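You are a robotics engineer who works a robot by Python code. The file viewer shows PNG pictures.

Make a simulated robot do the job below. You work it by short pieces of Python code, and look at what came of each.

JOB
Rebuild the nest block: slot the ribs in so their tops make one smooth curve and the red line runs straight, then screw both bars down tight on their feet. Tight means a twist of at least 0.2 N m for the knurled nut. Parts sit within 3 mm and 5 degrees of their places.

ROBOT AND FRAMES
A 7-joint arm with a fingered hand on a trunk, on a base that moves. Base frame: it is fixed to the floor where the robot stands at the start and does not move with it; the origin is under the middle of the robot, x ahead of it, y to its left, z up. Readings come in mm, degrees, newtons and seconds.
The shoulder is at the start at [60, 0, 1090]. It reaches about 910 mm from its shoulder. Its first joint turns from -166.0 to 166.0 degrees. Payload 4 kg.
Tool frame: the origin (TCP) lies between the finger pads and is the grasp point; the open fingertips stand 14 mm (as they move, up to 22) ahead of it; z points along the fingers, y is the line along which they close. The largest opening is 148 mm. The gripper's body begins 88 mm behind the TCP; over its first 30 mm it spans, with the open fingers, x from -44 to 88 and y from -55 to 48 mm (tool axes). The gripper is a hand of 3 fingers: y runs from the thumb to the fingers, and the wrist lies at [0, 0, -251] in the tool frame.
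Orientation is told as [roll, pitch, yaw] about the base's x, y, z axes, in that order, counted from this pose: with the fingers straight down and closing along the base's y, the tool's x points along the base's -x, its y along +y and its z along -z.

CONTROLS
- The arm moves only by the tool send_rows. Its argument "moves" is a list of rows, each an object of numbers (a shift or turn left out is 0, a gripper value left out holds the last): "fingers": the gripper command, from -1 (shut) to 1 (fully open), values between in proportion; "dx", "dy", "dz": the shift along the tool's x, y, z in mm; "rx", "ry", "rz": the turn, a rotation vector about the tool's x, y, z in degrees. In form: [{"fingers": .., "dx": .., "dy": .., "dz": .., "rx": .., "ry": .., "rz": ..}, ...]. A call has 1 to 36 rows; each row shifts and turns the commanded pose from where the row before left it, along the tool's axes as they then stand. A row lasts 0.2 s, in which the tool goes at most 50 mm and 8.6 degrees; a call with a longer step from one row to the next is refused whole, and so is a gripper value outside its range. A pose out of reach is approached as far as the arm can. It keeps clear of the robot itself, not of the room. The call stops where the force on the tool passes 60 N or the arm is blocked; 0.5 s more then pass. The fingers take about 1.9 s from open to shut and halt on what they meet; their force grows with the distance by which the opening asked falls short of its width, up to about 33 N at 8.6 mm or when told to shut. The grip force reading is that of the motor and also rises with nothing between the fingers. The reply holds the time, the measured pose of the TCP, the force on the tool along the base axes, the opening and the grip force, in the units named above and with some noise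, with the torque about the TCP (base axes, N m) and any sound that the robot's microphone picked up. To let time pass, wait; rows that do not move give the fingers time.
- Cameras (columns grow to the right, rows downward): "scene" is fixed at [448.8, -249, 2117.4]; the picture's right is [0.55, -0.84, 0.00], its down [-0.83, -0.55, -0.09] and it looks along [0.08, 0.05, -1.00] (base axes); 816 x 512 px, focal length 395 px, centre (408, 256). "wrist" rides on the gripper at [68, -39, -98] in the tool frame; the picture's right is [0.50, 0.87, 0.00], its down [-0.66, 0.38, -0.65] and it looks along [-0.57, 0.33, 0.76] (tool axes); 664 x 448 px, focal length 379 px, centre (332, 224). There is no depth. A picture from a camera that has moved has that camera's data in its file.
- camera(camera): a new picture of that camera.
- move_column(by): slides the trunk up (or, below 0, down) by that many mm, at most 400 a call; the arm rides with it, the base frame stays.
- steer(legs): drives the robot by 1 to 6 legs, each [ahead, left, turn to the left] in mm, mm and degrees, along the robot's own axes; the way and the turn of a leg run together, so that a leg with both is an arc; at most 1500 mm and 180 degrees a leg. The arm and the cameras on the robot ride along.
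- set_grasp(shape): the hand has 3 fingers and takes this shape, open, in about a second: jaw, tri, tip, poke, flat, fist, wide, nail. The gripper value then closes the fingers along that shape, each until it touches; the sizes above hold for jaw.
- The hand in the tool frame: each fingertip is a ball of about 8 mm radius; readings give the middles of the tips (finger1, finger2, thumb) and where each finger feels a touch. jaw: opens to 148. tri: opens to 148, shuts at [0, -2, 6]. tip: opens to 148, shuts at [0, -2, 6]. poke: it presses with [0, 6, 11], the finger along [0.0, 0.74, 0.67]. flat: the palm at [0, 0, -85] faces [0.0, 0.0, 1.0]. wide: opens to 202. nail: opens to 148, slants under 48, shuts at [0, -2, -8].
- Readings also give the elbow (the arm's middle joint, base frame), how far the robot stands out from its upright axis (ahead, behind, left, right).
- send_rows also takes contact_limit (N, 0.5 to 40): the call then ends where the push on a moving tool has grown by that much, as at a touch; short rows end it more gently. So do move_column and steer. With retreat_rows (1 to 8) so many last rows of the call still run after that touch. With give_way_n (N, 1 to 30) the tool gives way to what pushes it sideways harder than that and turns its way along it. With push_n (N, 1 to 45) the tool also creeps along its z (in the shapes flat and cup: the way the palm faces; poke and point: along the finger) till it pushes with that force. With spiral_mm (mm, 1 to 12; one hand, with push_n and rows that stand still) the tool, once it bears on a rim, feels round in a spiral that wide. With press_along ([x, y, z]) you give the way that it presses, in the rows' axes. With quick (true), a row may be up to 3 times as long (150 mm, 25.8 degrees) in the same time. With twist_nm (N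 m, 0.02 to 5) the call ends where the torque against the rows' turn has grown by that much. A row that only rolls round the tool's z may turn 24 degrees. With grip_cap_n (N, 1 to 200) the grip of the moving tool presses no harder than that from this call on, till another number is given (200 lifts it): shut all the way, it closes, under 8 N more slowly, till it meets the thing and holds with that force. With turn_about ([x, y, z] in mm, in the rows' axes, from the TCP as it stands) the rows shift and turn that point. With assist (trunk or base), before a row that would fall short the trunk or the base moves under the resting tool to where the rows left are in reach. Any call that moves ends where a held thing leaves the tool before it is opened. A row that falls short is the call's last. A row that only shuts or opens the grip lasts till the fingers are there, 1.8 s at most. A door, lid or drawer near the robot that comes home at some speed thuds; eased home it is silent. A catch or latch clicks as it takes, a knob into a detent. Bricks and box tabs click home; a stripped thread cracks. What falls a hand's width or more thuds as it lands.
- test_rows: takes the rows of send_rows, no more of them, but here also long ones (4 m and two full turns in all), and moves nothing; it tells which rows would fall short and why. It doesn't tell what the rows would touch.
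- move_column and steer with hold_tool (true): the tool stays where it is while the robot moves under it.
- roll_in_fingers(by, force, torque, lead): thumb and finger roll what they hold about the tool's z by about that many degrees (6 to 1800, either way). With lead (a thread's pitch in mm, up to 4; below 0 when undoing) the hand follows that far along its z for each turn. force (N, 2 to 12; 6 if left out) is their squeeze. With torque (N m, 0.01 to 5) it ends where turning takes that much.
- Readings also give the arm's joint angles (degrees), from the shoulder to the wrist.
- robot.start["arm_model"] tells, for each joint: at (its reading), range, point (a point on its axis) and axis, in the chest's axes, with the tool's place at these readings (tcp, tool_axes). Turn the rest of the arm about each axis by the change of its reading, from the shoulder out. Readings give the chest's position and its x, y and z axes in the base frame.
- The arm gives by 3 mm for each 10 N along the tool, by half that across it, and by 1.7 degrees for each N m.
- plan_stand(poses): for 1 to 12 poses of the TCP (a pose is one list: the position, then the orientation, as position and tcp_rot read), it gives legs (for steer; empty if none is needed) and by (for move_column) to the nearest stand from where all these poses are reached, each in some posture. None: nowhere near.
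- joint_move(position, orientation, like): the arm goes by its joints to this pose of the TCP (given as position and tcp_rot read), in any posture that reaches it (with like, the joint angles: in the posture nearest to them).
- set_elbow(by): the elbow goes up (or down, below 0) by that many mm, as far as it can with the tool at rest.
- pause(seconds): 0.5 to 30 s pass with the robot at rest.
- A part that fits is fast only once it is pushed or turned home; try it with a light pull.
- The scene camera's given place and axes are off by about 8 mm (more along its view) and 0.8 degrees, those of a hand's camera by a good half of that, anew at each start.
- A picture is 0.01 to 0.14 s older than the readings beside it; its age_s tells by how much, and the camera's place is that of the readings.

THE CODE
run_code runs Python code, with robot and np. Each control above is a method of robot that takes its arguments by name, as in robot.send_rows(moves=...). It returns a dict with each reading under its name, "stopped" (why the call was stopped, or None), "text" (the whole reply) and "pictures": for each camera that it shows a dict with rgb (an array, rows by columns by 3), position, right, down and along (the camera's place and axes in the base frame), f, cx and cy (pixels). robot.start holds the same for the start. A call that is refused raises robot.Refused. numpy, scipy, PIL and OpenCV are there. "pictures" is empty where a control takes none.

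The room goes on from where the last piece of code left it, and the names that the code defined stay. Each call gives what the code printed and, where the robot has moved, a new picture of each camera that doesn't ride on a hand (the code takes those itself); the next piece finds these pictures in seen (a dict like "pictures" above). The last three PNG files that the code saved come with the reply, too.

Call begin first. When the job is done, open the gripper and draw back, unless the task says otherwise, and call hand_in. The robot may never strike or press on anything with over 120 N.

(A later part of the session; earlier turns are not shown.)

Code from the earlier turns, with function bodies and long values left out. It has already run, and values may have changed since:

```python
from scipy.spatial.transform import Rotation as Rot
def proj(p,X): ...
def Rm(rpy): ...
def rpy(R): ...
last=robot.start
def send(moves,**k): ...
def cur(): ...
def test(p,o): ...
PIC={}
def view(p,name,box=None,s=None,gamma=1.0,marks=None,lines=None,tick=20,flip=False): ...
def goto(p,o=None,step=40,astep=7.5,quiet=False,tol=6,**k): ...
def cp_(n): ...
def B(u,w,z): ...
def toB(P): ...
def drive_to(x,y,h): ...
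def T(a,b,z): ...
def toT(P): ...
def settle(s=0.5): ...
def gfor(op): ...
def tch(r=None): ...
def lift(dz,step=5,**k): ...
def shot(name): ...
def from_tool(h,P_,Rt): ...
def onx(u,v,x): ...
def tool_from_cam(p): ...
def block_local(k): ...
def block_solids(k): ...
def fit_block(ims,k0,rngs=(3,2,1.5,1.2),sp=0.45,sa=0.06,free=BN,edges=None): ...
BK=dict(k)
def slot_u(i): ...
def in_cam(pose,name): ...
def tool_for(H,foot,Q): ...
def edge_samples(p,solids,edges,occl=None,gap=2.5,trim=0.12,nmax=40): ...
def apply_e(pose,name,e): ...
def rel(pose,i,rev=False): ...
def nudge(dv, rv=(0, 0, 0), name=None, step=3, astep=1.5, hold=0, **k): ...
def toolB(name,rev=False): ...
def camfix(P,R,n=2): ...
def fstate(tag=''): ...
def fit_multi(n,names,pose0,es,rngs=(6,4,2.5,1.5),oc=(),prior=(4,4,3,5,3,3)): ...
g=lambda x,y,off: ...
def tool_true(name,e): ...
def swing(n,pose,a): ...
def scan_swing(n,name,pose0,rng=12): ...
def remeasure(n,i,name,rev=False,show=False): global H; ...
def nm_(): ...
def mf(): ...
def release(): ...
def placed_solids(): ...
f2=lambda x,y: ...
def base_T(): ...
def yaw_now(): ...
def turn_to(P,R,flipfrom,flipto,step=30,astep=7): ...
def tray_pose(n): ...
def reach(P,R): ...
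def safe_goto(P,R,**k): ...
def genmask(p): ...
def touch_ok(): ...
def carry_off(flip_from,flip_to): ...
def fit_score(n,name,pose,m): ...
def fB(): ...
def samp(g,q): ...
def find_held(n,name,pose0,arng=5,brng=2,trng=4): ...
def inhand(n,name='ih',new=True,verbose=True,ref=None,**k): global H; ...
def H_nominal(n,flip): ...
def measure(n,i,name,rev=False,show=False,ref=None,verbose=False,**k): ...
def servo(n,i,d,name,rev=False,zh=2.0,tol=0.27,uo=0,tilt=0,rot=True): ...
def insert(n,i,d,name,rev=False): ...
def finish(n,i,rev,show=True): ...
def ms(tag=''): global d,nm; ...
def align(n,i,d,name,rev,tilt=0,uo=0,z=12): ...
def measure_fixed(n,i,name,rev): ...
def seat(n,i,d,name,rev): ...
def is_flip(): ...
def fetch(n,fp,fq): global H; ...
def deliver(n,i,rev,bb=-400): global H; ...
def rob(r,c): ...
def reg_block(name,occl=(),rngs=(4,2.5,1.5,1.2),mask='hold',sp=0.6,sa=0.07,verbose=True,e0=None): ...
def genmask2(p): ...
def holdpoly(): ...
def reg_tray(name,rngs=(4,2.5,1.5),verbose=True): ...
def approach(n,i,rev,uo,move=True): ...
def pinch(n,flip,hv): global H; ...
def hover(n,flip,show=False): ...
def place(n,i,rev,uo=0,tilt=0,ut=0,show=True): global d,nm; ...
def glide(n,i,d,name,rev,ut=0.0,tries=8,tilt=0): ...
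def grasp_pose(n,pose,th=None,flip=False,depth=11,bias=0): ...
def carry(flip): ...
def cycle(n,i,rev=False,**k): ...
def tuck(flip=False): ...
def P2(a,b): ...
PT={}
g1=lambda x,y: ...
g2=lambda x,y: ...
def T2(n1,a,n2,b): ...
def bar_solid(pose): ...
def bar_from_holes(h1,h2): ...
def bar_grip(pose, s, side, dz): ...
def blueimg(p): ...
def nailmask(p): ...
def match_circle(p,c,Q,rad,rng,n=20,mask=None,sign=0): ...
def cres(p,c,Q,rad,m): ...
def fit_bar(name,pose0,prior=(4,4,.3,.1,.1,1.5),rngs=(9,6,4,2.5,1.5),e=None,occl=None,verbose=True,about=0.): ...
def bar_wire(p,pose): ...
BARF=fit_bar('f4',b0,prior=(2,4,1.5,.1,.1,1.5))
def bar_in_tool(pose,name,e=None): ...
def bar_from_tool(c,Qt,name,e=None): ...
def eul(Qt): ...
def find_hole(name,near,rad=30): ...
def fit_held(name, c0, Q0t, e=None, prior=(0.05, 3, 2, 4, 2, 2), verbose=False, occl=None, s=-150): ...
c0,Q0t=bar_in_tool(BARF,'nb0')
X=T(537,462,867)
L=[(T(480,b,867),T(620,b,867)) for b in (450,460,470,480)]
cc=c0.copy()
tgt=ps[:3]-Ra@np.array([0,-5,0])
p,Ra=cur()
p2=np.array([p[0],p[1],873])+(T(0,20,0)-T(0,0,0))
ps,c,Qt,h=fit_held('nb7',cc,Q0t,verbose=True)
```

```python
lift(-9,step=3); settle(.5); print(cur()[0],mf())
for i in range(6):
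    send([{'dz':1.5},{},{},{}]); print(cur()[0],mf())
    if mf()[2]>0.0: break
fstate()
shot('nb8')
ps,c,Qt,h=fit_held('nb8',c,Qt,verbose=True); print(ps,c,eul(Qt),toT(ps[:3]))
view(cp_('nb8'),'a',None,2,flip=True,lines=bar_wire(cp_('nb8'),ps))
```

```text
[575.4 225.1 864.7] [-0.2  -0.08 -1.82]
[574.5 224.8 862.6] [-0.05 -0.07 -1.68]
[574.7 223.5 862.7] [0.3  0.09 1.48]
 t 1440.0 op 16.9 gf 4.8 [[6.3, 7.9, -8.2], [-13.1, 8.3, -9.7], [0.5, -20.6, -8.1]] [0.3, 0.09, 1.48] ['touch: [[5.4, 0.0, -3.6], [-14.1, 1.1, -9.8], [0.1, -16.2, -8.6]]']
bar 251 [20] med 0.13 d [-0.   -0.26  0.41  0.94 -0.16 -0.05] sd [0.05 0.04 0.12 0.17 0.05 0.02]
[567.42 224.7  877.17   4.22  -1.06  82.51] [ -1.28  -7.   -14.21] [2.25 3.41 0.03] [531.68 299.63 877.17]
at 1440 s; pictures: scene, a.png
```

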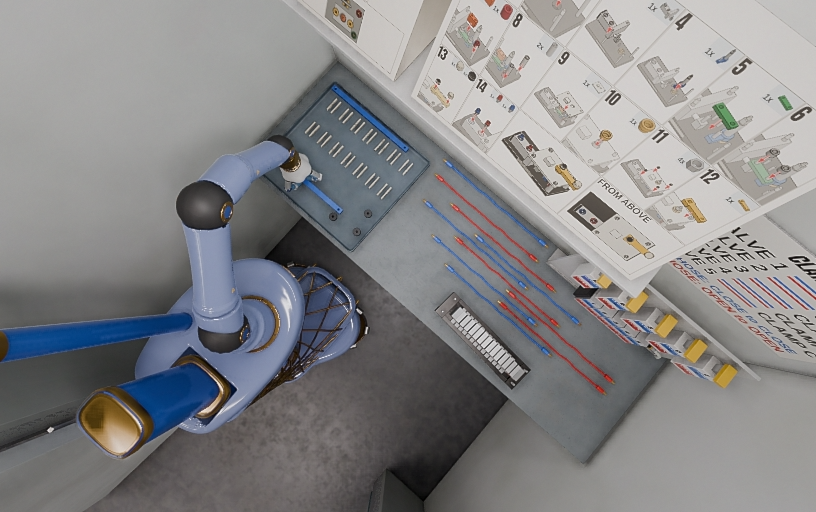

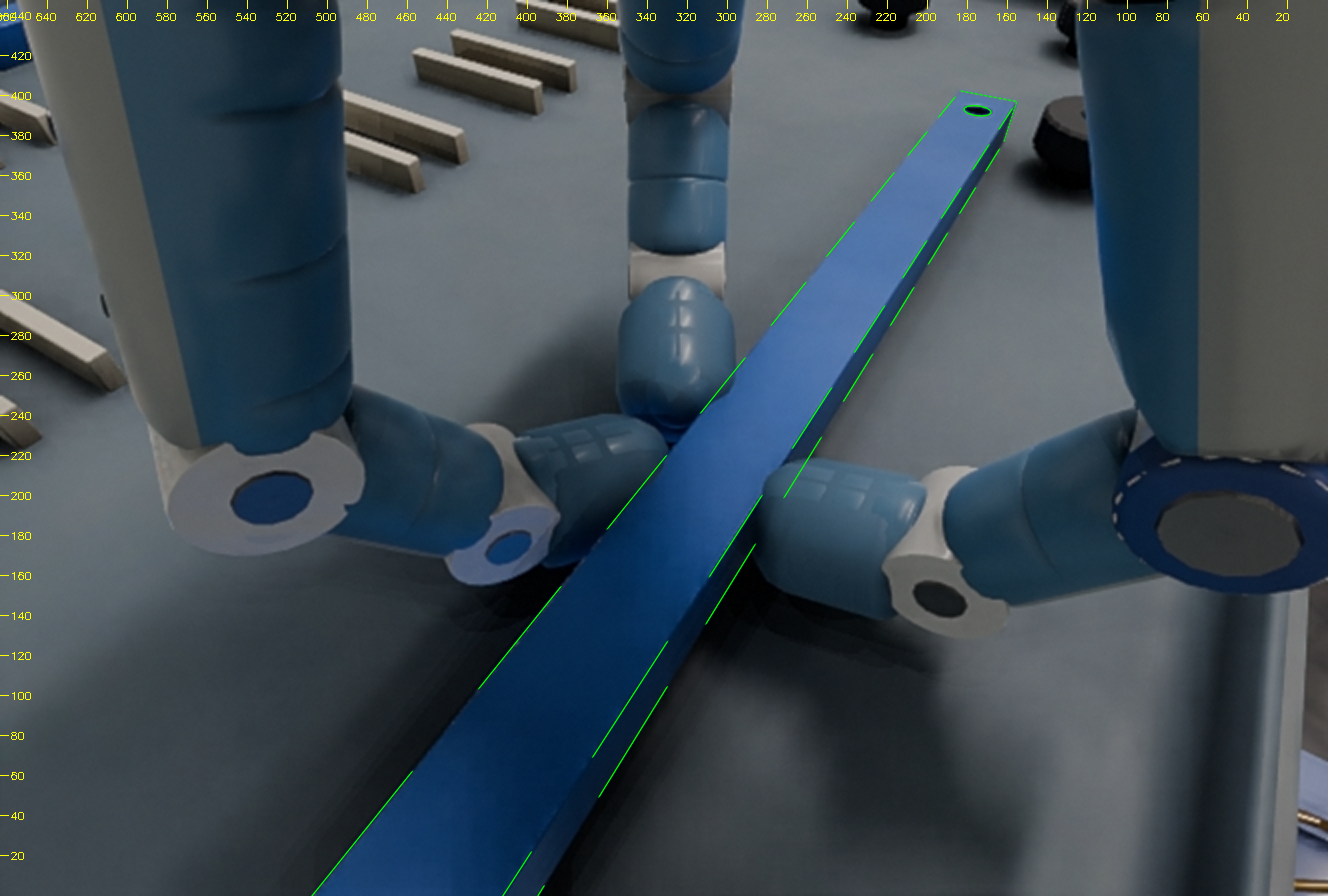

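```python
send([{'fingers':gfor(42)}]); settle(1.0); fstate()
assert not tch()
shot('nb9')
ps9,c,Qt,h=fit_held('nb9',c,Qt,verbose=True); print(ps9,c,eul(Qt),toT(ps9[:3]))
lift(60,step=15)
p,Ra=cur()
safe_goto(T(537,250,990),Rm([0,0,-97.8]),quiet=True); settle(.7); shot('nc0')
safe_goto(T(500,290,1050),Rm([0,0,-37.8]),quiet=True); settle(.7); shot('nc1')
view(cp_('nc0'),'a',None,2,flip=True,lines=bar_wire(cp_('nc0'),ps9))
view(cp_('nc1'),'b',None,2,flip=True,lines=bar_wire(cp_('nc1'),ps9))
```

```text
t 1442.3 op 40.9 gf 0.2 [[24.4, 14.7, -8.0], [-25.1, 13.9, -7.6], [-0.3, -28.7, -8.3]] [-0.01, -0.18, 0.1] []
bar 288 [20] med 0.14 d [-0.    0.18  0.35 -1.69 -0.17  0.07] sd [0.05 0.05 0.12 0.16 0.05 0.02]
[566.84 226.1  875.6    2.88  -2.29  82.41] [ -1.3   -7.16 -14.57] [0.56 3.44 0.03] [530.91 300.93 875.6 ]
at 1448 s; pictures: scene, a.png, b.png
```

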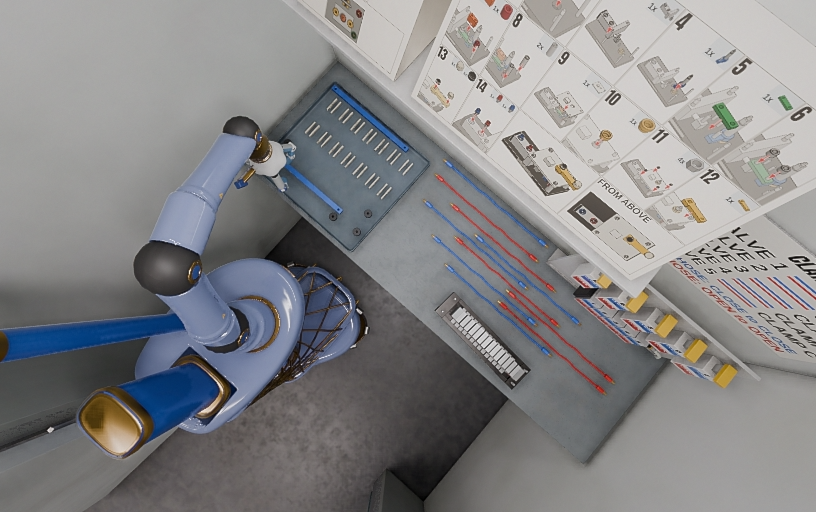

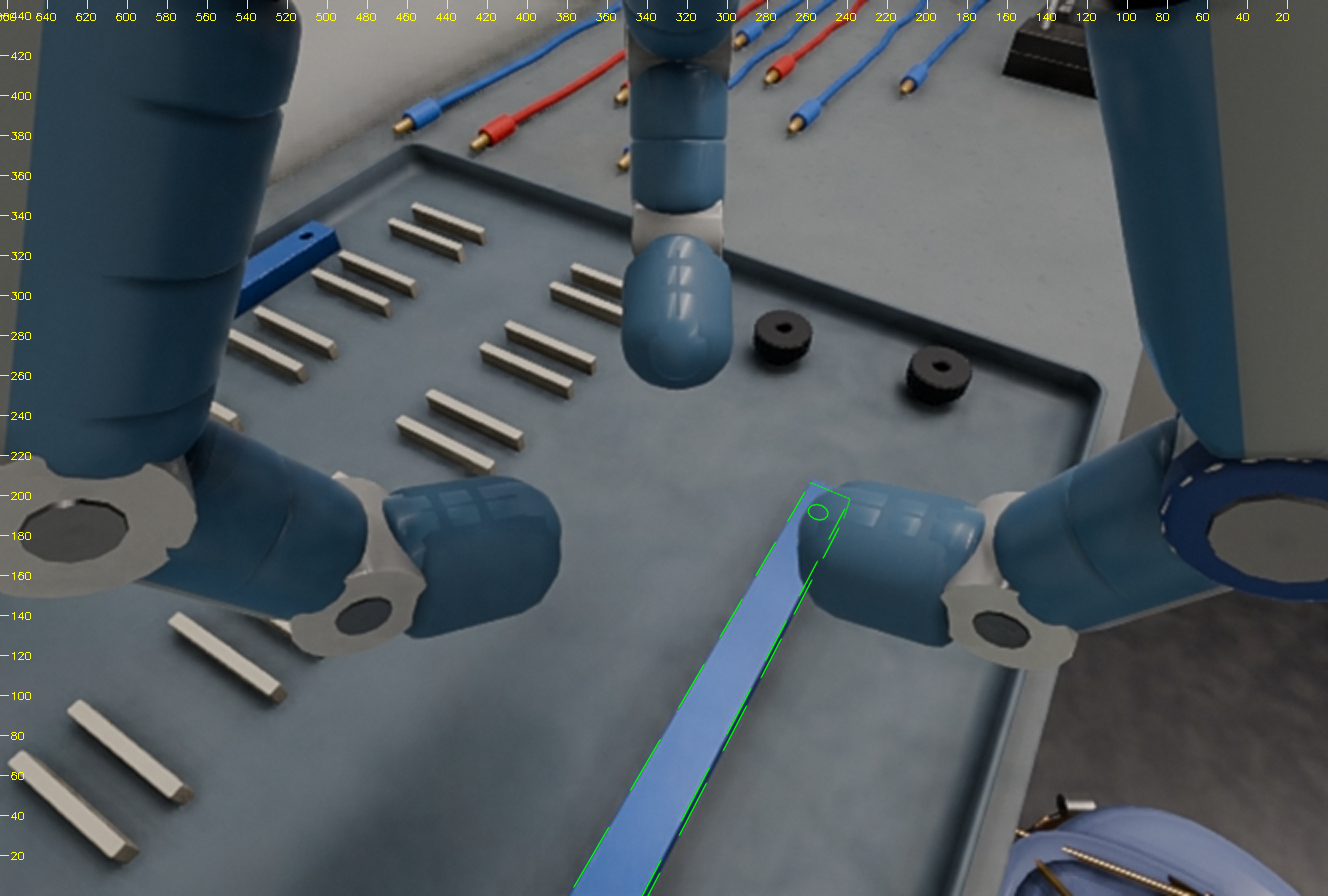

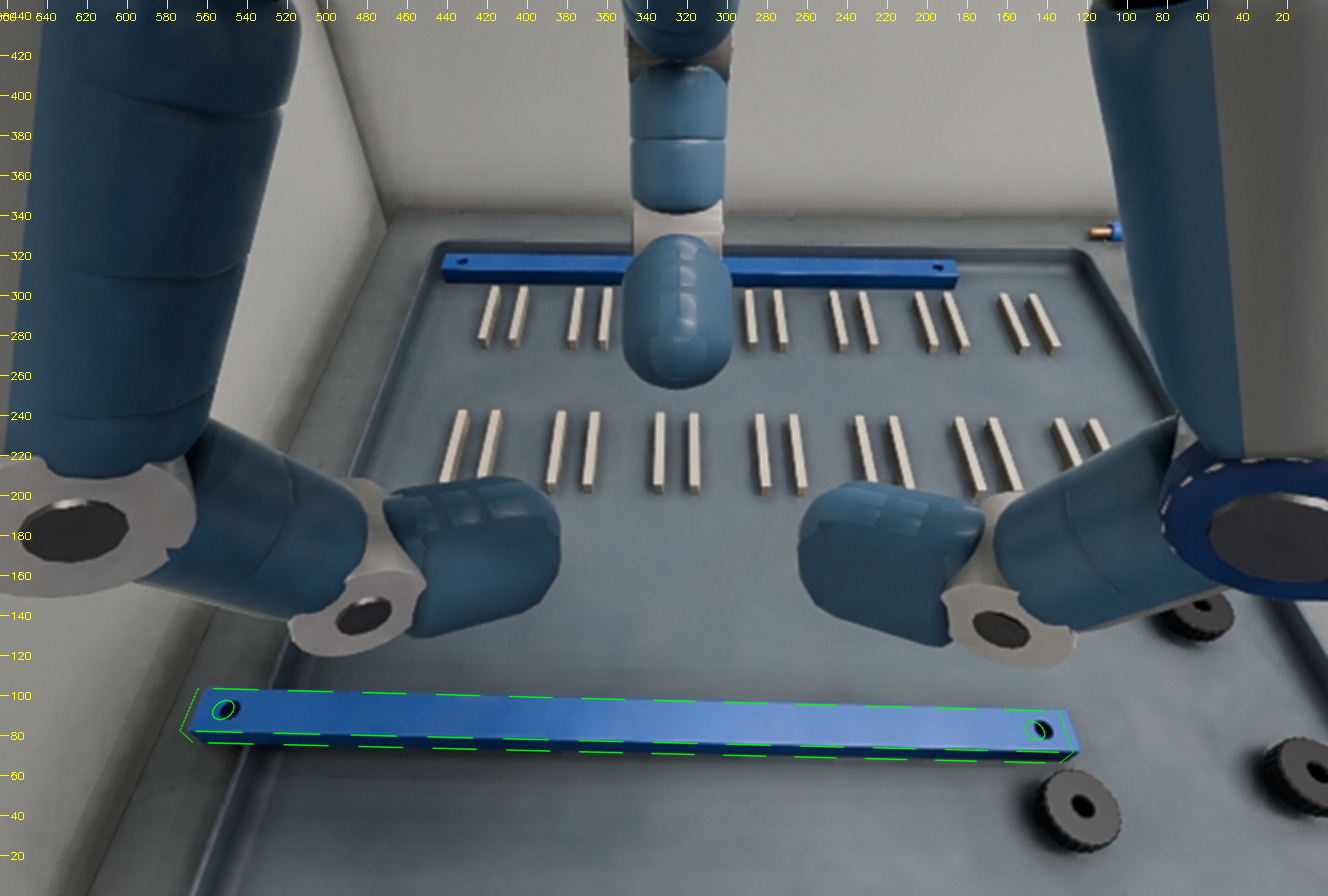

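```python
psa=fit_bar('nc1',ps9,prior=(4,4,3,1,1,1.5)); print(psa,toT(psa[:3]))
Rgrip=Rm([0,0,-97.7])
safe_goto(T(555,150,960),Rgrip,quiet=True); settle(.7)
def avgshot(name,n=4):
    ps=[dict(robot.camera(camera='wrist')['pictures']['wrist']) for i in range(n)]
    p=ps[0]; M=Rot.from_matrix([np.array([q['right'],q['down'],q['along']],float).T for q in ps]).mean().as_matrix()
    pos=np.mean([q['position'] for q in ps],0); sp=np.std([q['position'] for q in ps],0)
    rgb=np.mean([q['rgb'].astype(np.float32) for q in ps],0).round().astype(np.uint8)
    p.update(position=pos,right=M[:,0],down=M[:,1],along=M[:,2],rgb=rgb)
    p['tcp']=list(last['position']); p['rot']=list(last['tcp_rot']); p['tips']=last['fingertips']; PIC[name]=p
    return sp
print(avgshot('nc2'))
psb=fit_bar('nc2',psa,prior=(4,4,.5,.2,.2,.5)); print(psb,toT(psb[:3]))
safe_goto(T(545,170,930),Rgrip,quiet=True); settle(.7); print(avgshot('nc3'))
psc=fit_bar('nc3',psa,prior=(4,4,.5,.2,.2,.5)); print(psc,toT(psc[:3]))
def holeof(ps,s): return ps[:3]+Rot.from_rotvec(ps[3:],degrees=True).apply([s,0,0])
for q in (psa,psb,psc): print(toT(holeof(q,-150)),toT(holeof(q,150)))
view(cp_('nc2'),'a',None,2,flip=True,lines=bar_wire(cp_('nc2'),psb))
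```

```text
bar 293 [20, 20] med 0.12 d [-4.04  0.24  0.95 -1.59 -0.73  0.35] sd [0.59 0.07 0.18 0.31 0.39 0.14]
[566.07 222.08 876.32   2.09  -4.04  82.7 ] [530.69 296.85 876.32]
[0. 0. 0.]
bar 31 [20] med 0.15 d [ 1.52 -0.63 -0.3   0.01 -0.17 -0.18] sd [0.3  0.41 0.48 0.2  0.18 0.17]
[566.89 223.52 876.14   2.22  -4.17  82.51] [531.31 298.39 876.14]
[0. 0. 0.]
bar 46 [20] med 0.09 d [ 0.28 -0.83 -0.3   0.01 -0.17 -0.2 ] sd [0.42 0.19 0.48 0.2  0.18 0.08]
[566.94 222.27 876.05   2.22  -4.17  82.49] [531.53 297.16 876.05]
[532.18 147.23 865.75] [529.2  446.47 886.89]
[532.32 148.8  865.12] [530.29 447.98 887.16]
[532.49 147.56 865.02] [530.56 446.75 887.08]
at 1452 s; pictures: scene, a.png
```

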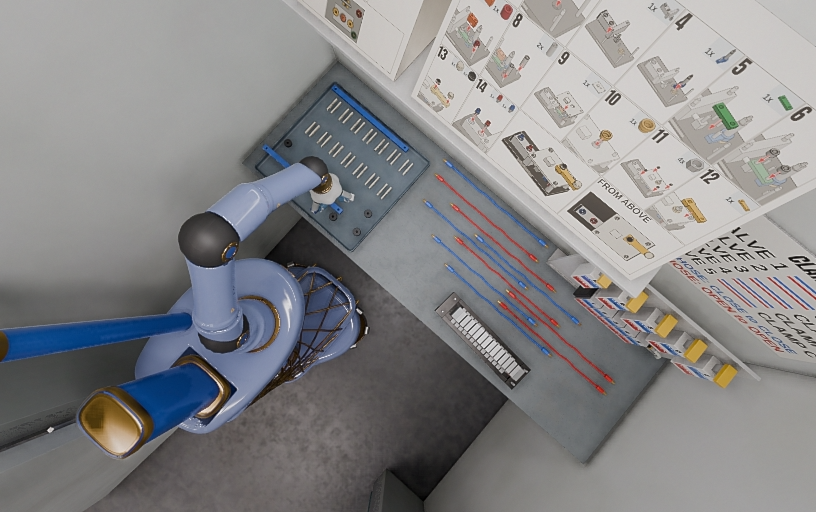

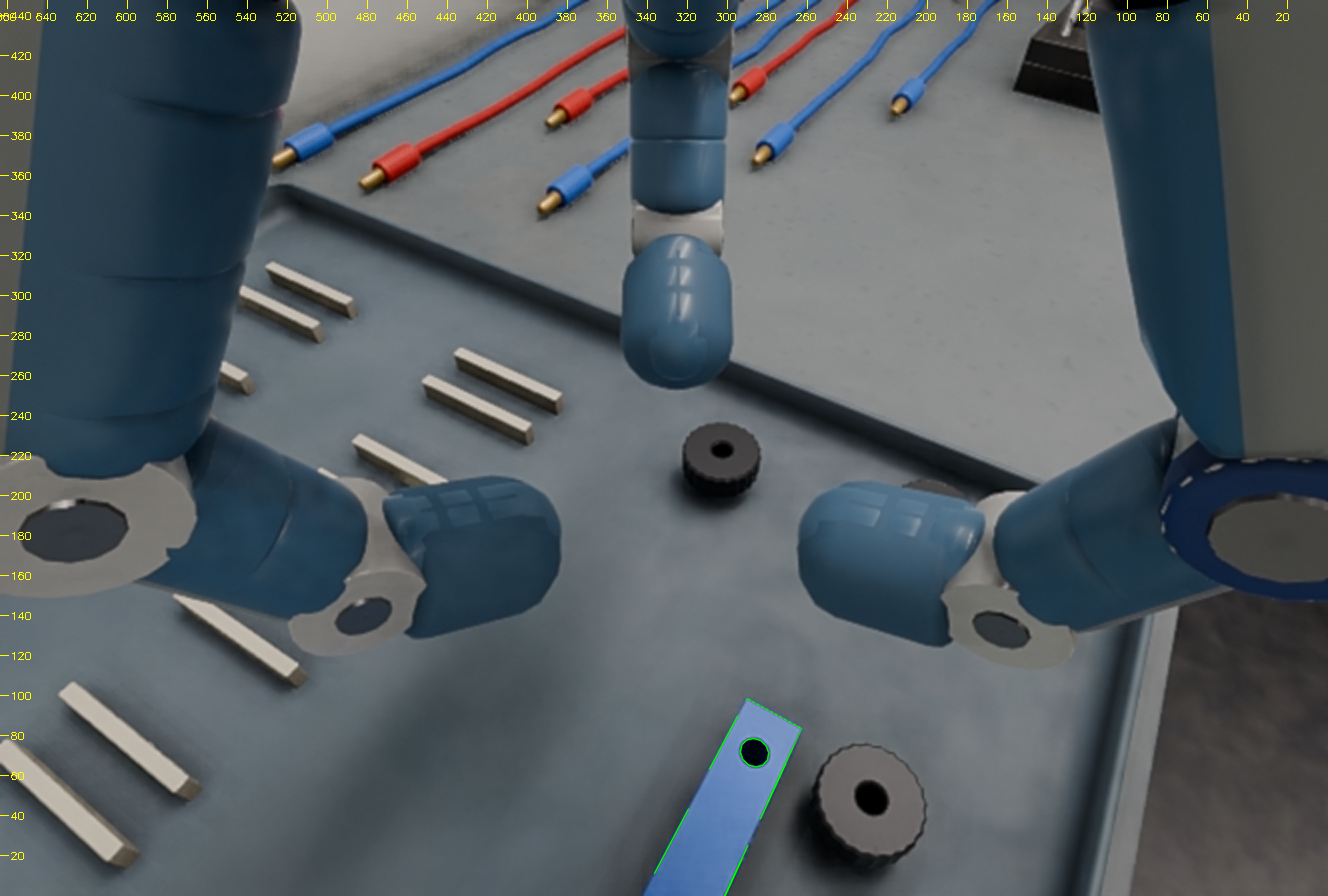

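```python
BARF=np.mean([psa,psb,psc],0); 
Qb=Rot.from_euler('ZYX',[82.5,-3.7,0],degrees=True); BARF[3:]=Qb.as_rotvec(degrees=True); BARF[2]=875.7
print(toT(holeof(BARF,-150)),toT(holeof(BARF,150)))
Qm=Qb.as_matrix(); Rgrip=Qm@np.diag([1,-1,-1.])
Pg=BARF[:3]-Rgrip@np.array([-1,-5,-15.5]); print(Pg,rpy(Rgrip))
safe_goto(Pg+[0,0,45],Rgrip,quiet=True); settle(.5)
goto(Pg+[0,0,20],Rgrip,step=8,quiet=True); settle(.5); shot('nd0')
c,Qt=bar_in_tool(BARF,'nd0'); print(c,eul(Qt))
ps,c,Qt,h=fit_held('nd0',c,Qt,verbose=True); print(ps,c,eul(Qt),toT(ps[:3]))
p,Ra=cur(); Pc,_=tool_from_cam(PIC['nd0'])
d=Rgrip@np.array([c[0]+1,c[1]+5,0])
goto(p+d+[0,0,Pg[2]-Pc[2]],Rgrip,step=3,quiet=True,contact_limit=3); settle(.5); shot('nd1'); fstate()
c,Qt=bar_in_tool(BARF,'nd1'); print(c,eul(Qt))
ps,c,Qt,h=fit_held('nd1',c,Qt,verbose=True); print(ps,c,eul(Qt),toT(ps[:3]))
view(cp_('nd1'),'a',None,2,flip=True,lines=bar_wire(cp_('nd1'),ps))
```

```text
[531.96 147.78 866.02] [530.39 447.15 885.38]
[571.85 223.95 860.3 ] [  0.    3.7 -97.5]
[-5.12 -3.45  3.57] [-0.05  0.11 -0.15]
bar 303 [20, 0] med 0.17 d [-0.    0.9   0.12  0.47 -0.02  0.31] sd [0.05 0.05 0.17 0.19 0.07 0.03]
[565.74 222.73 875.82   2.97  -2.62  82.55] [-5.12 -4.34  3.45] [ 0.42  0.01 -0.21] [530.28 297.45 875.82]
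 t 1458.3 op 40.9 gf 0.0 [[24.4, 14.7, -8.0], [-25.1, 13.9, -7.6], [-0.3, -28.7, -8.3]] [-0.04, 0.06, -0.19] []
[  0.61  -3.16 -16.47] [-0.3  -0.28  0.23]
bar 295 [20] med 0.13 d [-0.    0.31 -0.12  0.93  0.08  0.1 ] sd [0.05 0.04 0.12 0.14 0.05 0.02]
[566.33 222.67 875.58   3.21  -2.13  82.4 ] [  0.61  -3.46 -16.35] [ 0.62 -0.57  0.33] [530.87 297.47 875.58]
at 1458 s; pictures: scene, a.png
```

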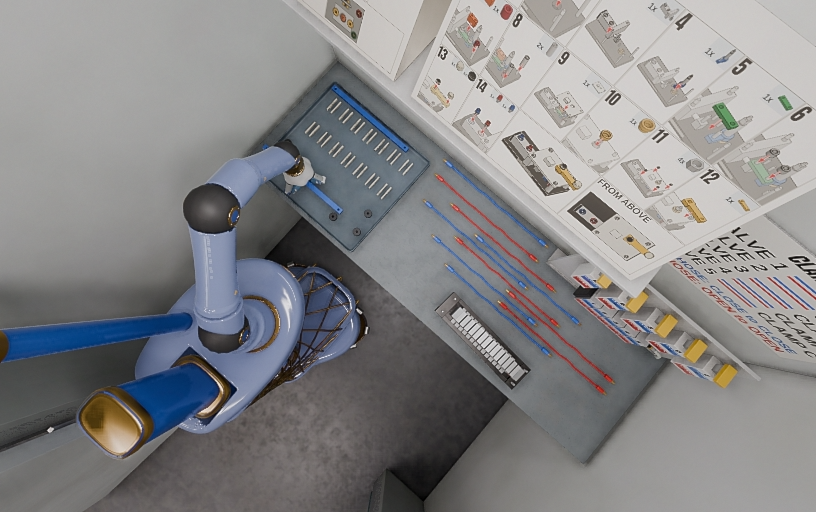

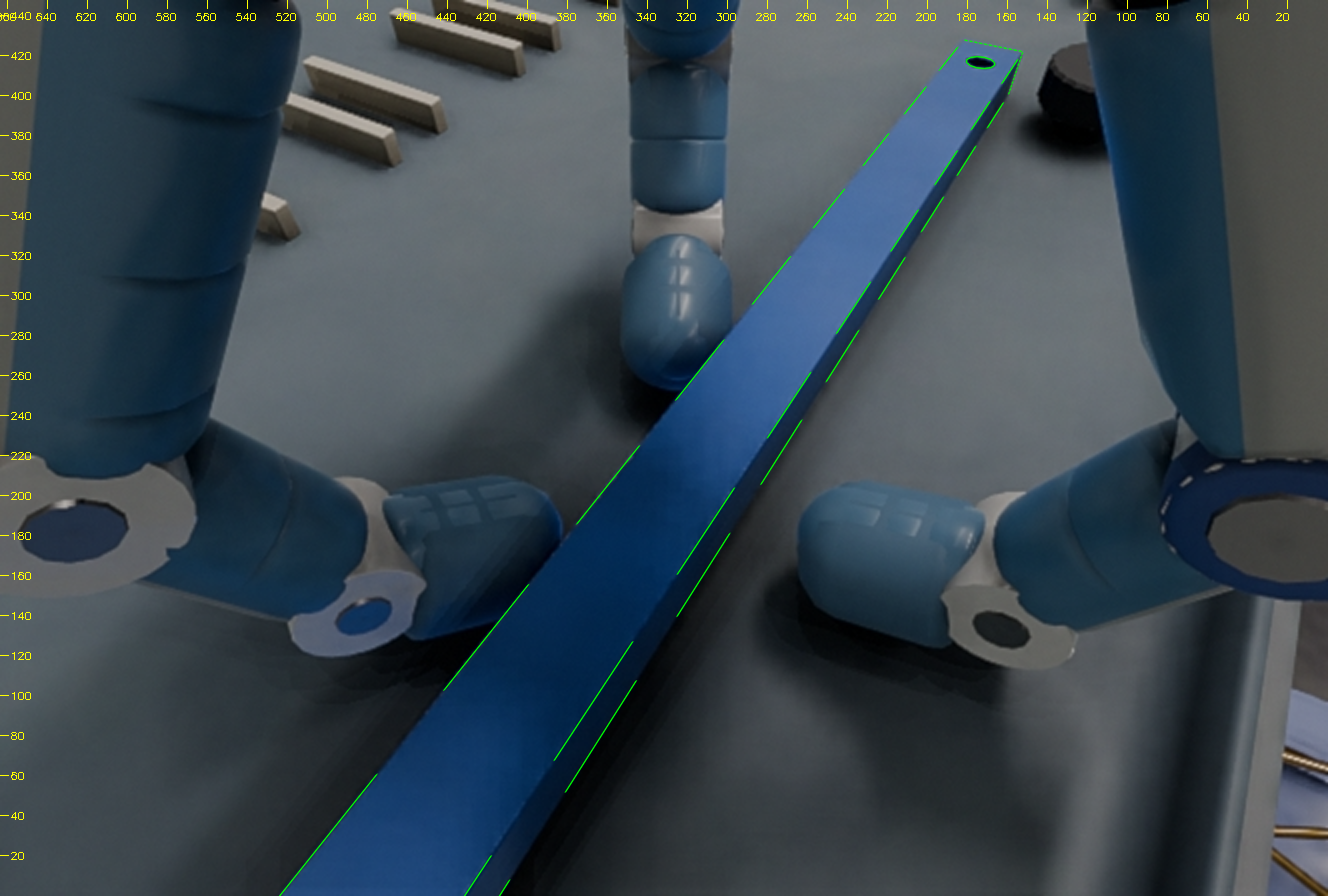

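```python
send([{'dx':1.2,'dy':1.0,'dz':-0.6},{},{}]); settle(.5); shot('nd2')
c,Qt=bar_in_tool(BARF,'nd2'); print(c,eul(Qt))
ps,c,Qt,h=fit_held('nd2',c,Qt,verbose=True); print(ps,c,eul(Qt),toT(ps[:3])); cpre=c.copy()
send([{'fingers':-1}],grip_cap_n=8); send([{}]*5); settle(1); fstate(); shot('nd3')
c[1]=-6.5
ps,c,Qt,h=fit_held('nd3',c,Qt); print(c,eul(Qt),h)
lift(5,step=2); 
for i in range(4):
    settle(3); fstate(); shot('nd4')
    ps,c,Qt,h=fit_held('nd4',c,Qt); print(c,eul(Qt),h)
view(cp_('nd4'),'a',None,2,flip=True,lines=bar_wire(cp_('nd4'),ps))
```

```text
[ -0.68  -5.   -15.01] [-0.13 -0.05  0.07]
bar 294 [20] med 0.14 d [-0.   -0.64  0.46  0.92 -0.13 -0.25] sd [0.05 0.04 0.12 0.14 0.05 0.02]
[567.26 222.51 876.15   3.2   -2.12  82.46] [ -0.68  -4.36 -15.46] [ 0.79 -0.36  0.11] [531.82 297.44 876.15]
 t 1463.2 op 14.7 gf 8.5 [[3.8, 6.9, -9.0], [-11.1, 7.0, -11.2], [-0.2, -19.6, -8.0]] [-0.28, -0.13, 0.13] ['touch: [[4.2, 0.7, -7.6], [-9.7, 1.0, -8.5], [-0.3, -14.8, -7.6]]']
[ -0.63  -6.93 -16.46] [-3.85 -0.48  2.67] (array([153.31, 414.62]), np.float32(48.436462))
 t 1467.1 op 14.8 gf 7.6 [[5.0, 6.6, -8.3], [-12.4, 7.2, -10.1], [-0.2, -19.6, -8.0]] [0.04, 0.03, -1.58] ['touch: [[5.2, 0.8, -8.0], [-11.0, 0.0, -9.3], [0.2, -15.1, -8.1]]']
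[ -0.62  -7.24 -16.89] [-4.37  0.08  1.67] (array([159.48, 412.34]), np.float32(45.82558))
 t 1470.1 op 14.8 gf 8.2 [[5.0, 6.6, -8.3], [-12.4, 7.2, -10.1], [-0.2, -19.6, -8.0]] [0.0, -0.15, -1.64] ['touch: [[5.6, 0.6, -7.4], [-10.6, 0.0, -8.9], [-0.1, -15.0, -7.9]]']
[ -0.63  -7.24 -16.88] [-4.36  0.05  1.66] (array([159.41, 412.44]), np.float32(45.923912))
 t 1473.1 op 14.8 gf 7.5 [[5.0, 6.6, -8.3], [-12.4, 7.2, -10.1], [-0.2, -19.6, -8.0]] [0.09, -0.06, -1.69] ['touch: [[5.4, 0.2, -7.6], [-11.2, -0.1, -9.3], [0.2, -14.9, -7.7]]']
[ -0.63  -7.24 -16.87] [-4.35  0.05  1.66] (array([159.45, 412.46]), np.float32(45.99438))
 t 1476.1 op 14.4 gf 8.2 [[5.4, 6.6, -8.2], [-12.4, 7.2, -10.1], [-0.2, -19.6, -8.0]] [-0.03, 0.01, -1.76] ['touch: [[5.1, 0.6, -8.4], [-10.3, -0.1, -8.1], [-0.6, -15.3, -7.8]]']
[ -0.64  -7.09 -16.69] [-3.3  -1.11  1.78] (array([157.12, 418.21]), np.float32(49.04624))
at 1476 s; pictures: scene, a.png
```

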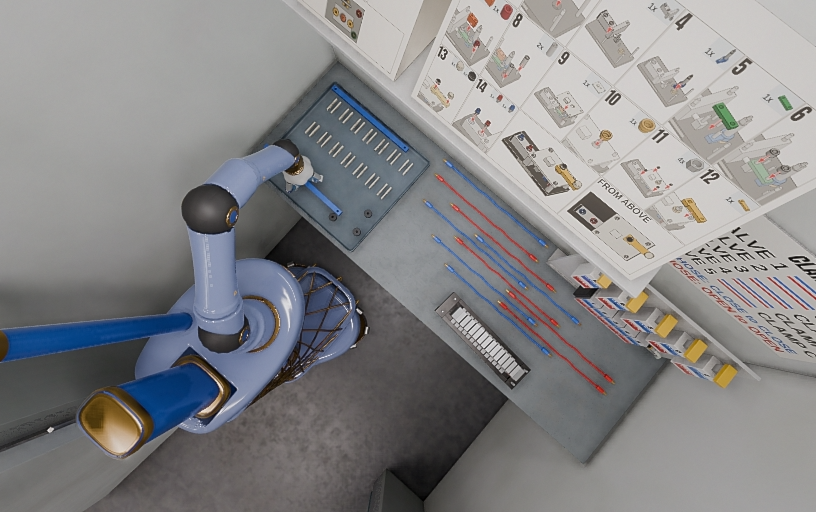

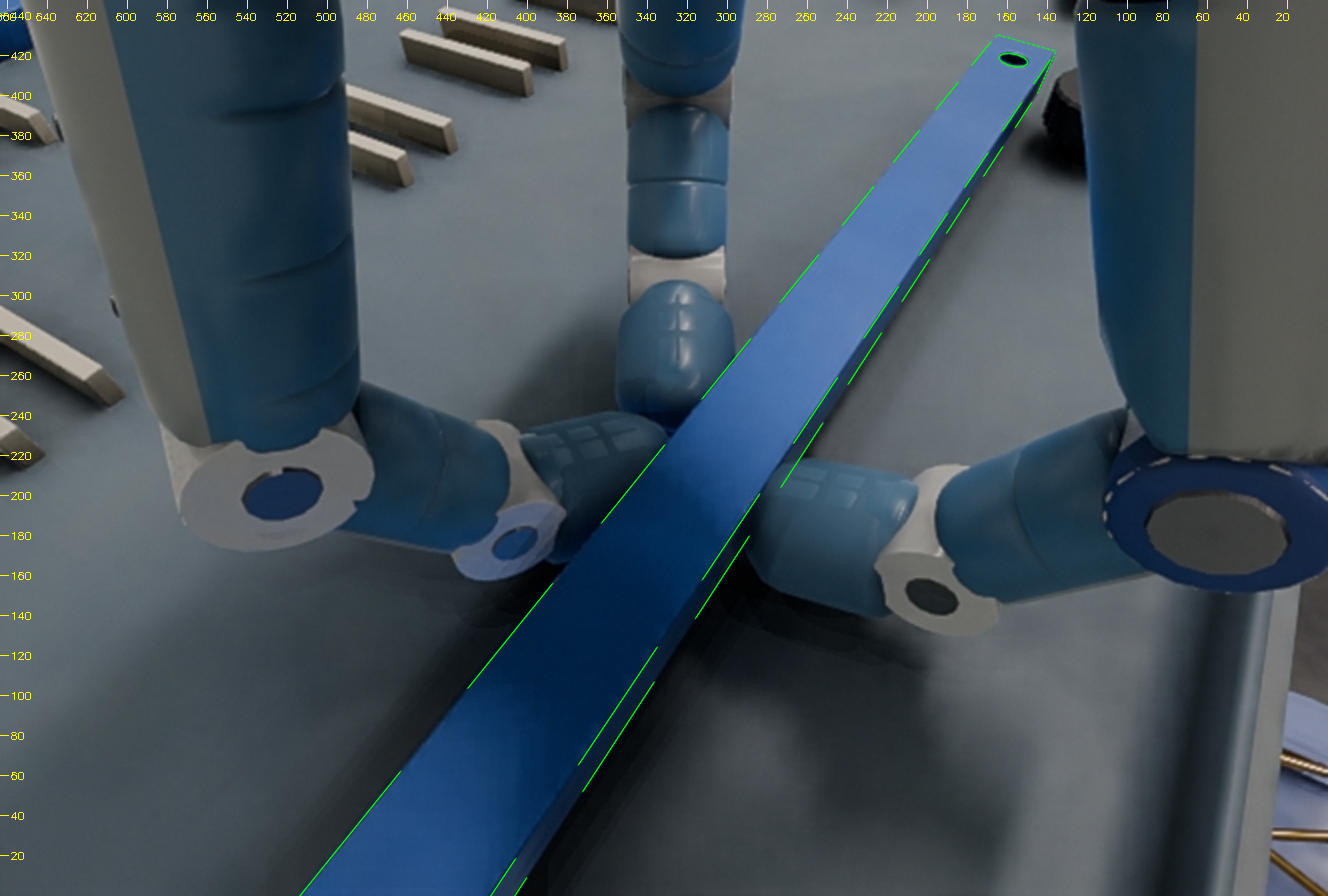

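```python
lift(6,step=2)
for i in range(7):
    settle(3); shot('nd5')
    ps,c,Qt,h=fit_held('nd5',c,Qt); print(last['t'],last['opening'],last['gripper_force'],c,eul(Qt),h[0])
fstate()
view(cp_('nd5'),'a',None,2,flip=True,lines=bar_wire(cp_('nd5'),ps))
print(BK)
```

```text
1480.0 14.5 8.4 [ -0.64  -7.14 -16.38] [-3.27 -0.5   1.96] [157.59 413.88]
1483.0 14.5 8.5 [ -0.65  -7.14 -16.37] [-3.29 -0.51  1.96] [157.56 413.9 ]
1486.0 14.5 7.3 [ -0.65  -7.14 -16.37] [-3.26 -0.5   1.95] [157.57 413.9 ]
1489.0 14.5 7.9 [ -0.65  -7.15 -16.41] [-3.28 -0.5   1.95] [157.59 413.91]
1492.0 14.4 7.7 [ -0.66  -7.17 -16.43] [-3.32 -0.73  1.87] [157.59 415.21]
1495.0 14.4 8.2 [ -0.66  -7.17 -16.41] [-3.34 -0.73  1.86] [157.62 415.26]
1498.0 14.4 8.4 [ -0.66  -7.15 -16.39] [-3.29 -0.73  1.87] [157.6  415.29]
 t 1498.0 op 14.4 gf 8.4 [[5.5, 6.3, -7.8], [-11.8, 6.9, -9.6], [-0.2, -19.6, -8.0]] [-0.04, 0.08, -1.57] ['touch: [[5.7, 1.1, -7.6], [-10.6, 0.1, -6.9], [0.0, -15.3, -8.3]]']
{'x': np.float64(446.3559011218735), 'y': np.float64(-523.0046461530114), 'yaw': np.float64(-13.028666984441418), 'zt': np.float64(879.4638592772512), 'pitch': 16.0, 'dw': np.float64(3.503809526867151), 'Wi': np.float64(29.120582847714438), 'Wo': np.float64(41.63719281675788), 'Lw': np.float64(135.00333118341226), 'L': np.float64(164.65657880696176), 'ze': np.float64(882.88304632356), 'zf': np.float64(870.4520262050956), 'eu': np.float64(118.00616731151709), 'et': np.float64(15.895897422284431), 'ew': np.float64(35.78541107273867), 'zRi': np.float64(971.854074887452), 'zRo': np.float64(968.8250368964823), 'zLi': np.float64(941.4755367392515), 'zLo': np.float64(935.4630489008813)}
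at 1498 s; pictures: scene, a.png
```

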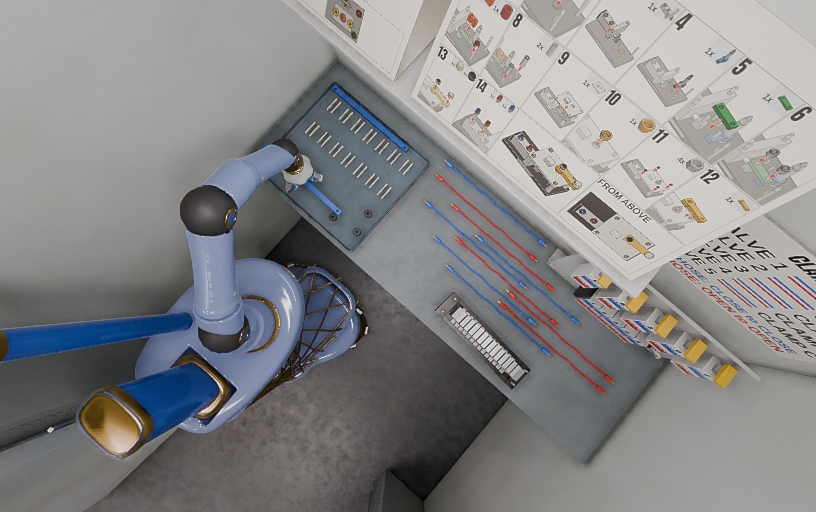

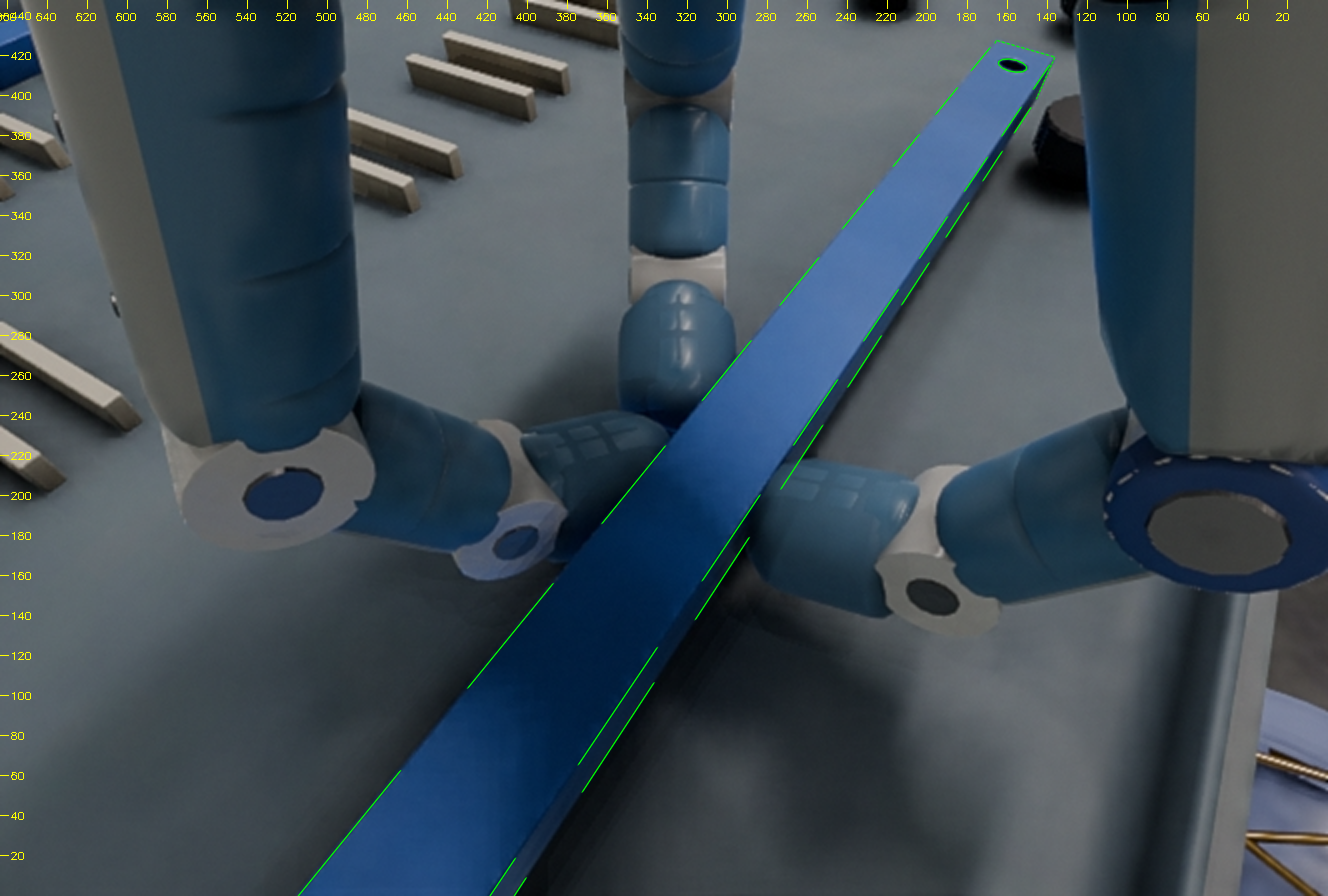

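```python
HB=dict(c=c.copy(),Qt=Qt.copy())
def tool_for_bar(pt,s,az,pitch=0.,roll=0.,zoff=0.):
    # the bar's point (s along it, zoff over the top face) goes to pt; az: heading of its +x; pitch>0: +x end up
    Q=Rot.from_euler('ZYX',[az,-pitch,roll],degrees=True).as_matrix(); R=Q@HB['Qt'].T
    return np.array(pt)-R@(HB['c']+HB['Qt']@np.array([s,0,zoff])),R
def chk(name='tmp',e=None,show=False,occl=None):
    shot(name); ps,c,Qt,h=fit_held(name,HB['c'],HB['Qt'],e=e,occl=occl); HB['c']=np.array([HB['c'][0],c[1],c[2]]); HB['Qt']=Qt
    print(last['t'],last['opening'],last['gripper_force'],c,eul(Qt),None if h is None else h[0]); 
    if show: view(cp_(name),'a',None,2,flip=True,lines=bar_wire(cp_(name),ps))
    return ps
lift(25,step=5)
P,R=tool_for_bar(T(530,280,940),0,82.2); safe_goto(P,R,step=8,astep=1.5,quiet=True); settle(.5); chk()
drive_to(*T(45,-100,0)[:2],-7.8); settle(.5); chk(show=True); print(base_T(),toT(cur()[0]))
```

```text
1501.3 14.4 8.0 [ -0.67  -7.16 -16.48] [-3.72 -0.85  1.61] [158.42 416.51]
base [32.9, -104.1, -7.7] None  tcp [531.2, 19.4, 922.4]
1503.9 14.4 7.6 [ -0.69  -6.81 -15.63] [-2.59 -1.26  1.71] [158.66 416.46]
[ 46.78 -98.36   0.  ] [523.74  91.43 922.5 ]
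at 1504 s; pictures: scene, a.png
```

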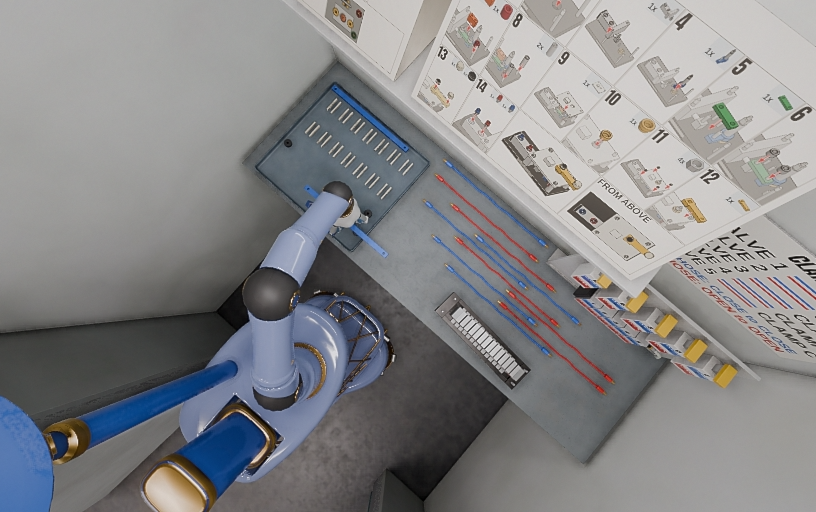

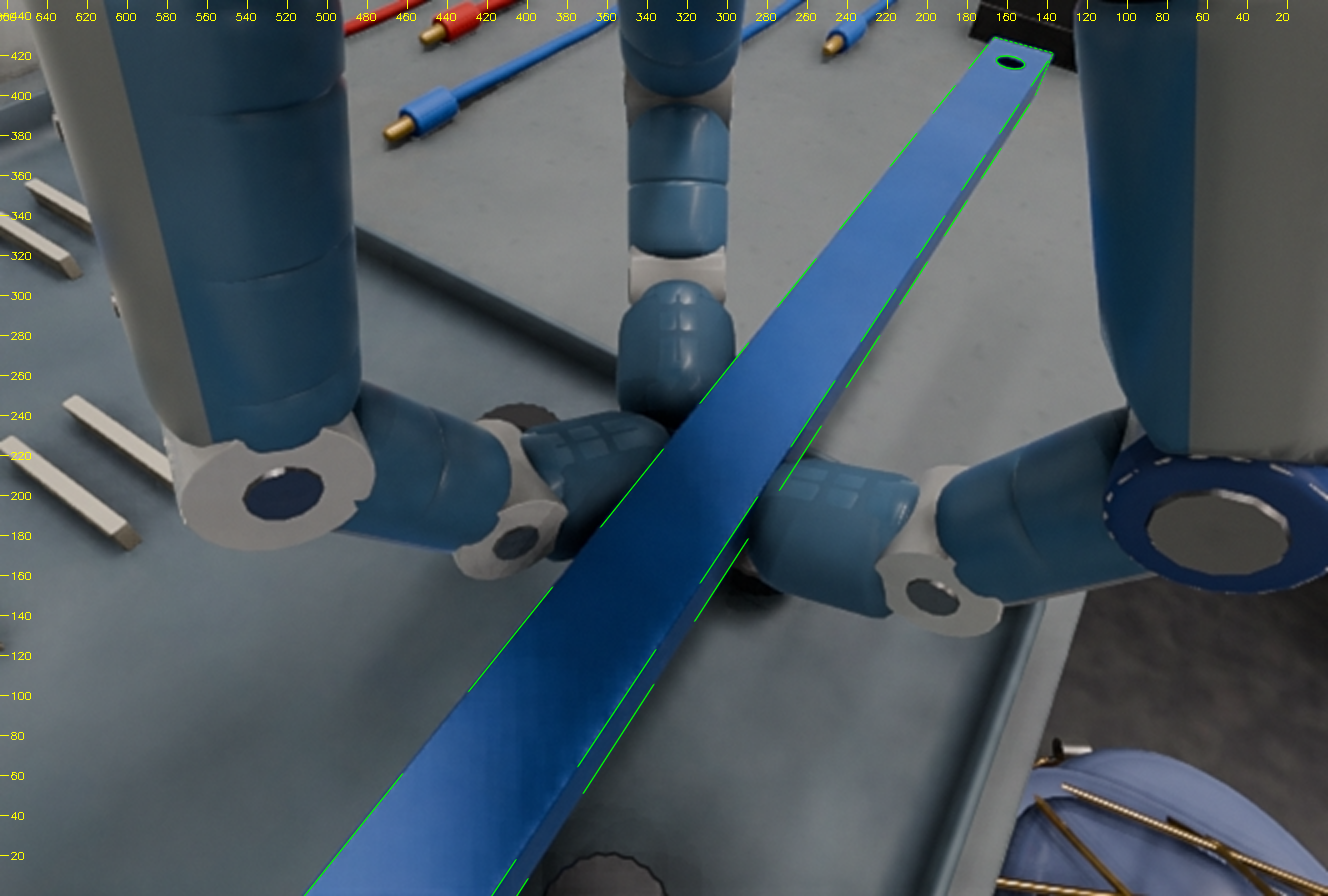

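```python
lift(75,step=10)
drive_to(*T(15,-380,0)[:2],-7.8); settle(.5); print(base_T(),toT(cur()[0]))
ps=chk()
AZ0=BK['yaw']+90
GAM=29
P,R=tool_for_bar(B(-150,-45,1010),-150,AZ0+GAM); print(toB(P),rpy(R),reach(P,R),test(P,R))
P2,R2=tool_for_bar(B(-150,-27,895),-150,AZ0+GAM); print(toB(P2),reach(P2,R2),test(P2,R2))
safe_goto(P,R,step=12,astep=2,quiet=True); settle(.5)
P,R=tool_for_bar(B(-150,-42,945),-150,AZ0+GAM); safe_goto(P,R,step=8,quiet=True); settle(.7)
ps=chk('h0',show=True); print(toB(holeof(ps,-150)),toB(holeof(ps,150))); print(last['text'])
```

```text
base [-36.4, -381.2, -7.9] None  tcp [461.6, -254.6, 998.2]
[  15.64 -382.41    0.  ] [ 491.74 -190.02  998.5 ]
1508.6 14.4 7.6 [ -0.67  -6.79 -15.32] [-3.25 -1.39  1.58] [159.43 417.35]
[ -14.88 -113.16  994.34] [ -3.21   1.48 -72.53] 363.40596320540254 every row is in reach
fingertips at the last pose, as now bent (base frame): [[338.0, -507.0, 1002.0], [344.0, -522.0, 1003.0], [315.0, -519.0, 1003.0]]
[-14.88 -95.16 879.34] 366.2383183237019 every row is in reach
fingertips at the last pose, as now bent (base frame): [[356.0, -511.0, 887.0], [362.0, -527.0, 888.0], [333.0, -523.0, 888.0]]
1517.1 14.5 8.1 [ -0.64  -6.97 -15.99] [-3.41 -1.69  1.45] [158.87 420.25]
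[-149.83  -43.2   948.15] [ 112.81 -188.16  945.76]
t: 1517.1
position: [334.4, -512.9, 931.7]
tcp_rot: [-3.1, 1.4, -72.7]
force: [-0.5, 0.3, -2.8]
mean force: [-0.25, -0.13, -1.85]
torque: [-0.03, 0.01, 0.01]
opening: 14.5
gripper_force: 8.1
shape: nail
fingertips: [[5.5, 6.3, -7.8], [-11.8, 6.9, -9.6], [-0.2, -19.6, -8.0]]
touch: [[4.7, 0.9, -8.1], [-10.6, 0.4, -8.1], [-0.6, -15.1, -7.9]]
joint angles: [7.1, 21.2, -7.1, 128.4, 3.0, 33.9, -41.6]
elbow: [170.5, -429.6, 1440.9]
trunk travel left (down, up): [-576.0, 14.0]
robot x, y, heading: [-36.3, -380.9, -7.9]
stands out: [455.0, 342.0, 317.0, 317.0]
chest position: [-35.9, -379.4, 1141.0]
chest axes: [[0.9905, -0.1376, -0.0001], [0.1376, 0.9905, 0.0], [0.0001, 0.0, 1.0]]
at 1517 s; pictures: scene, a.png
```

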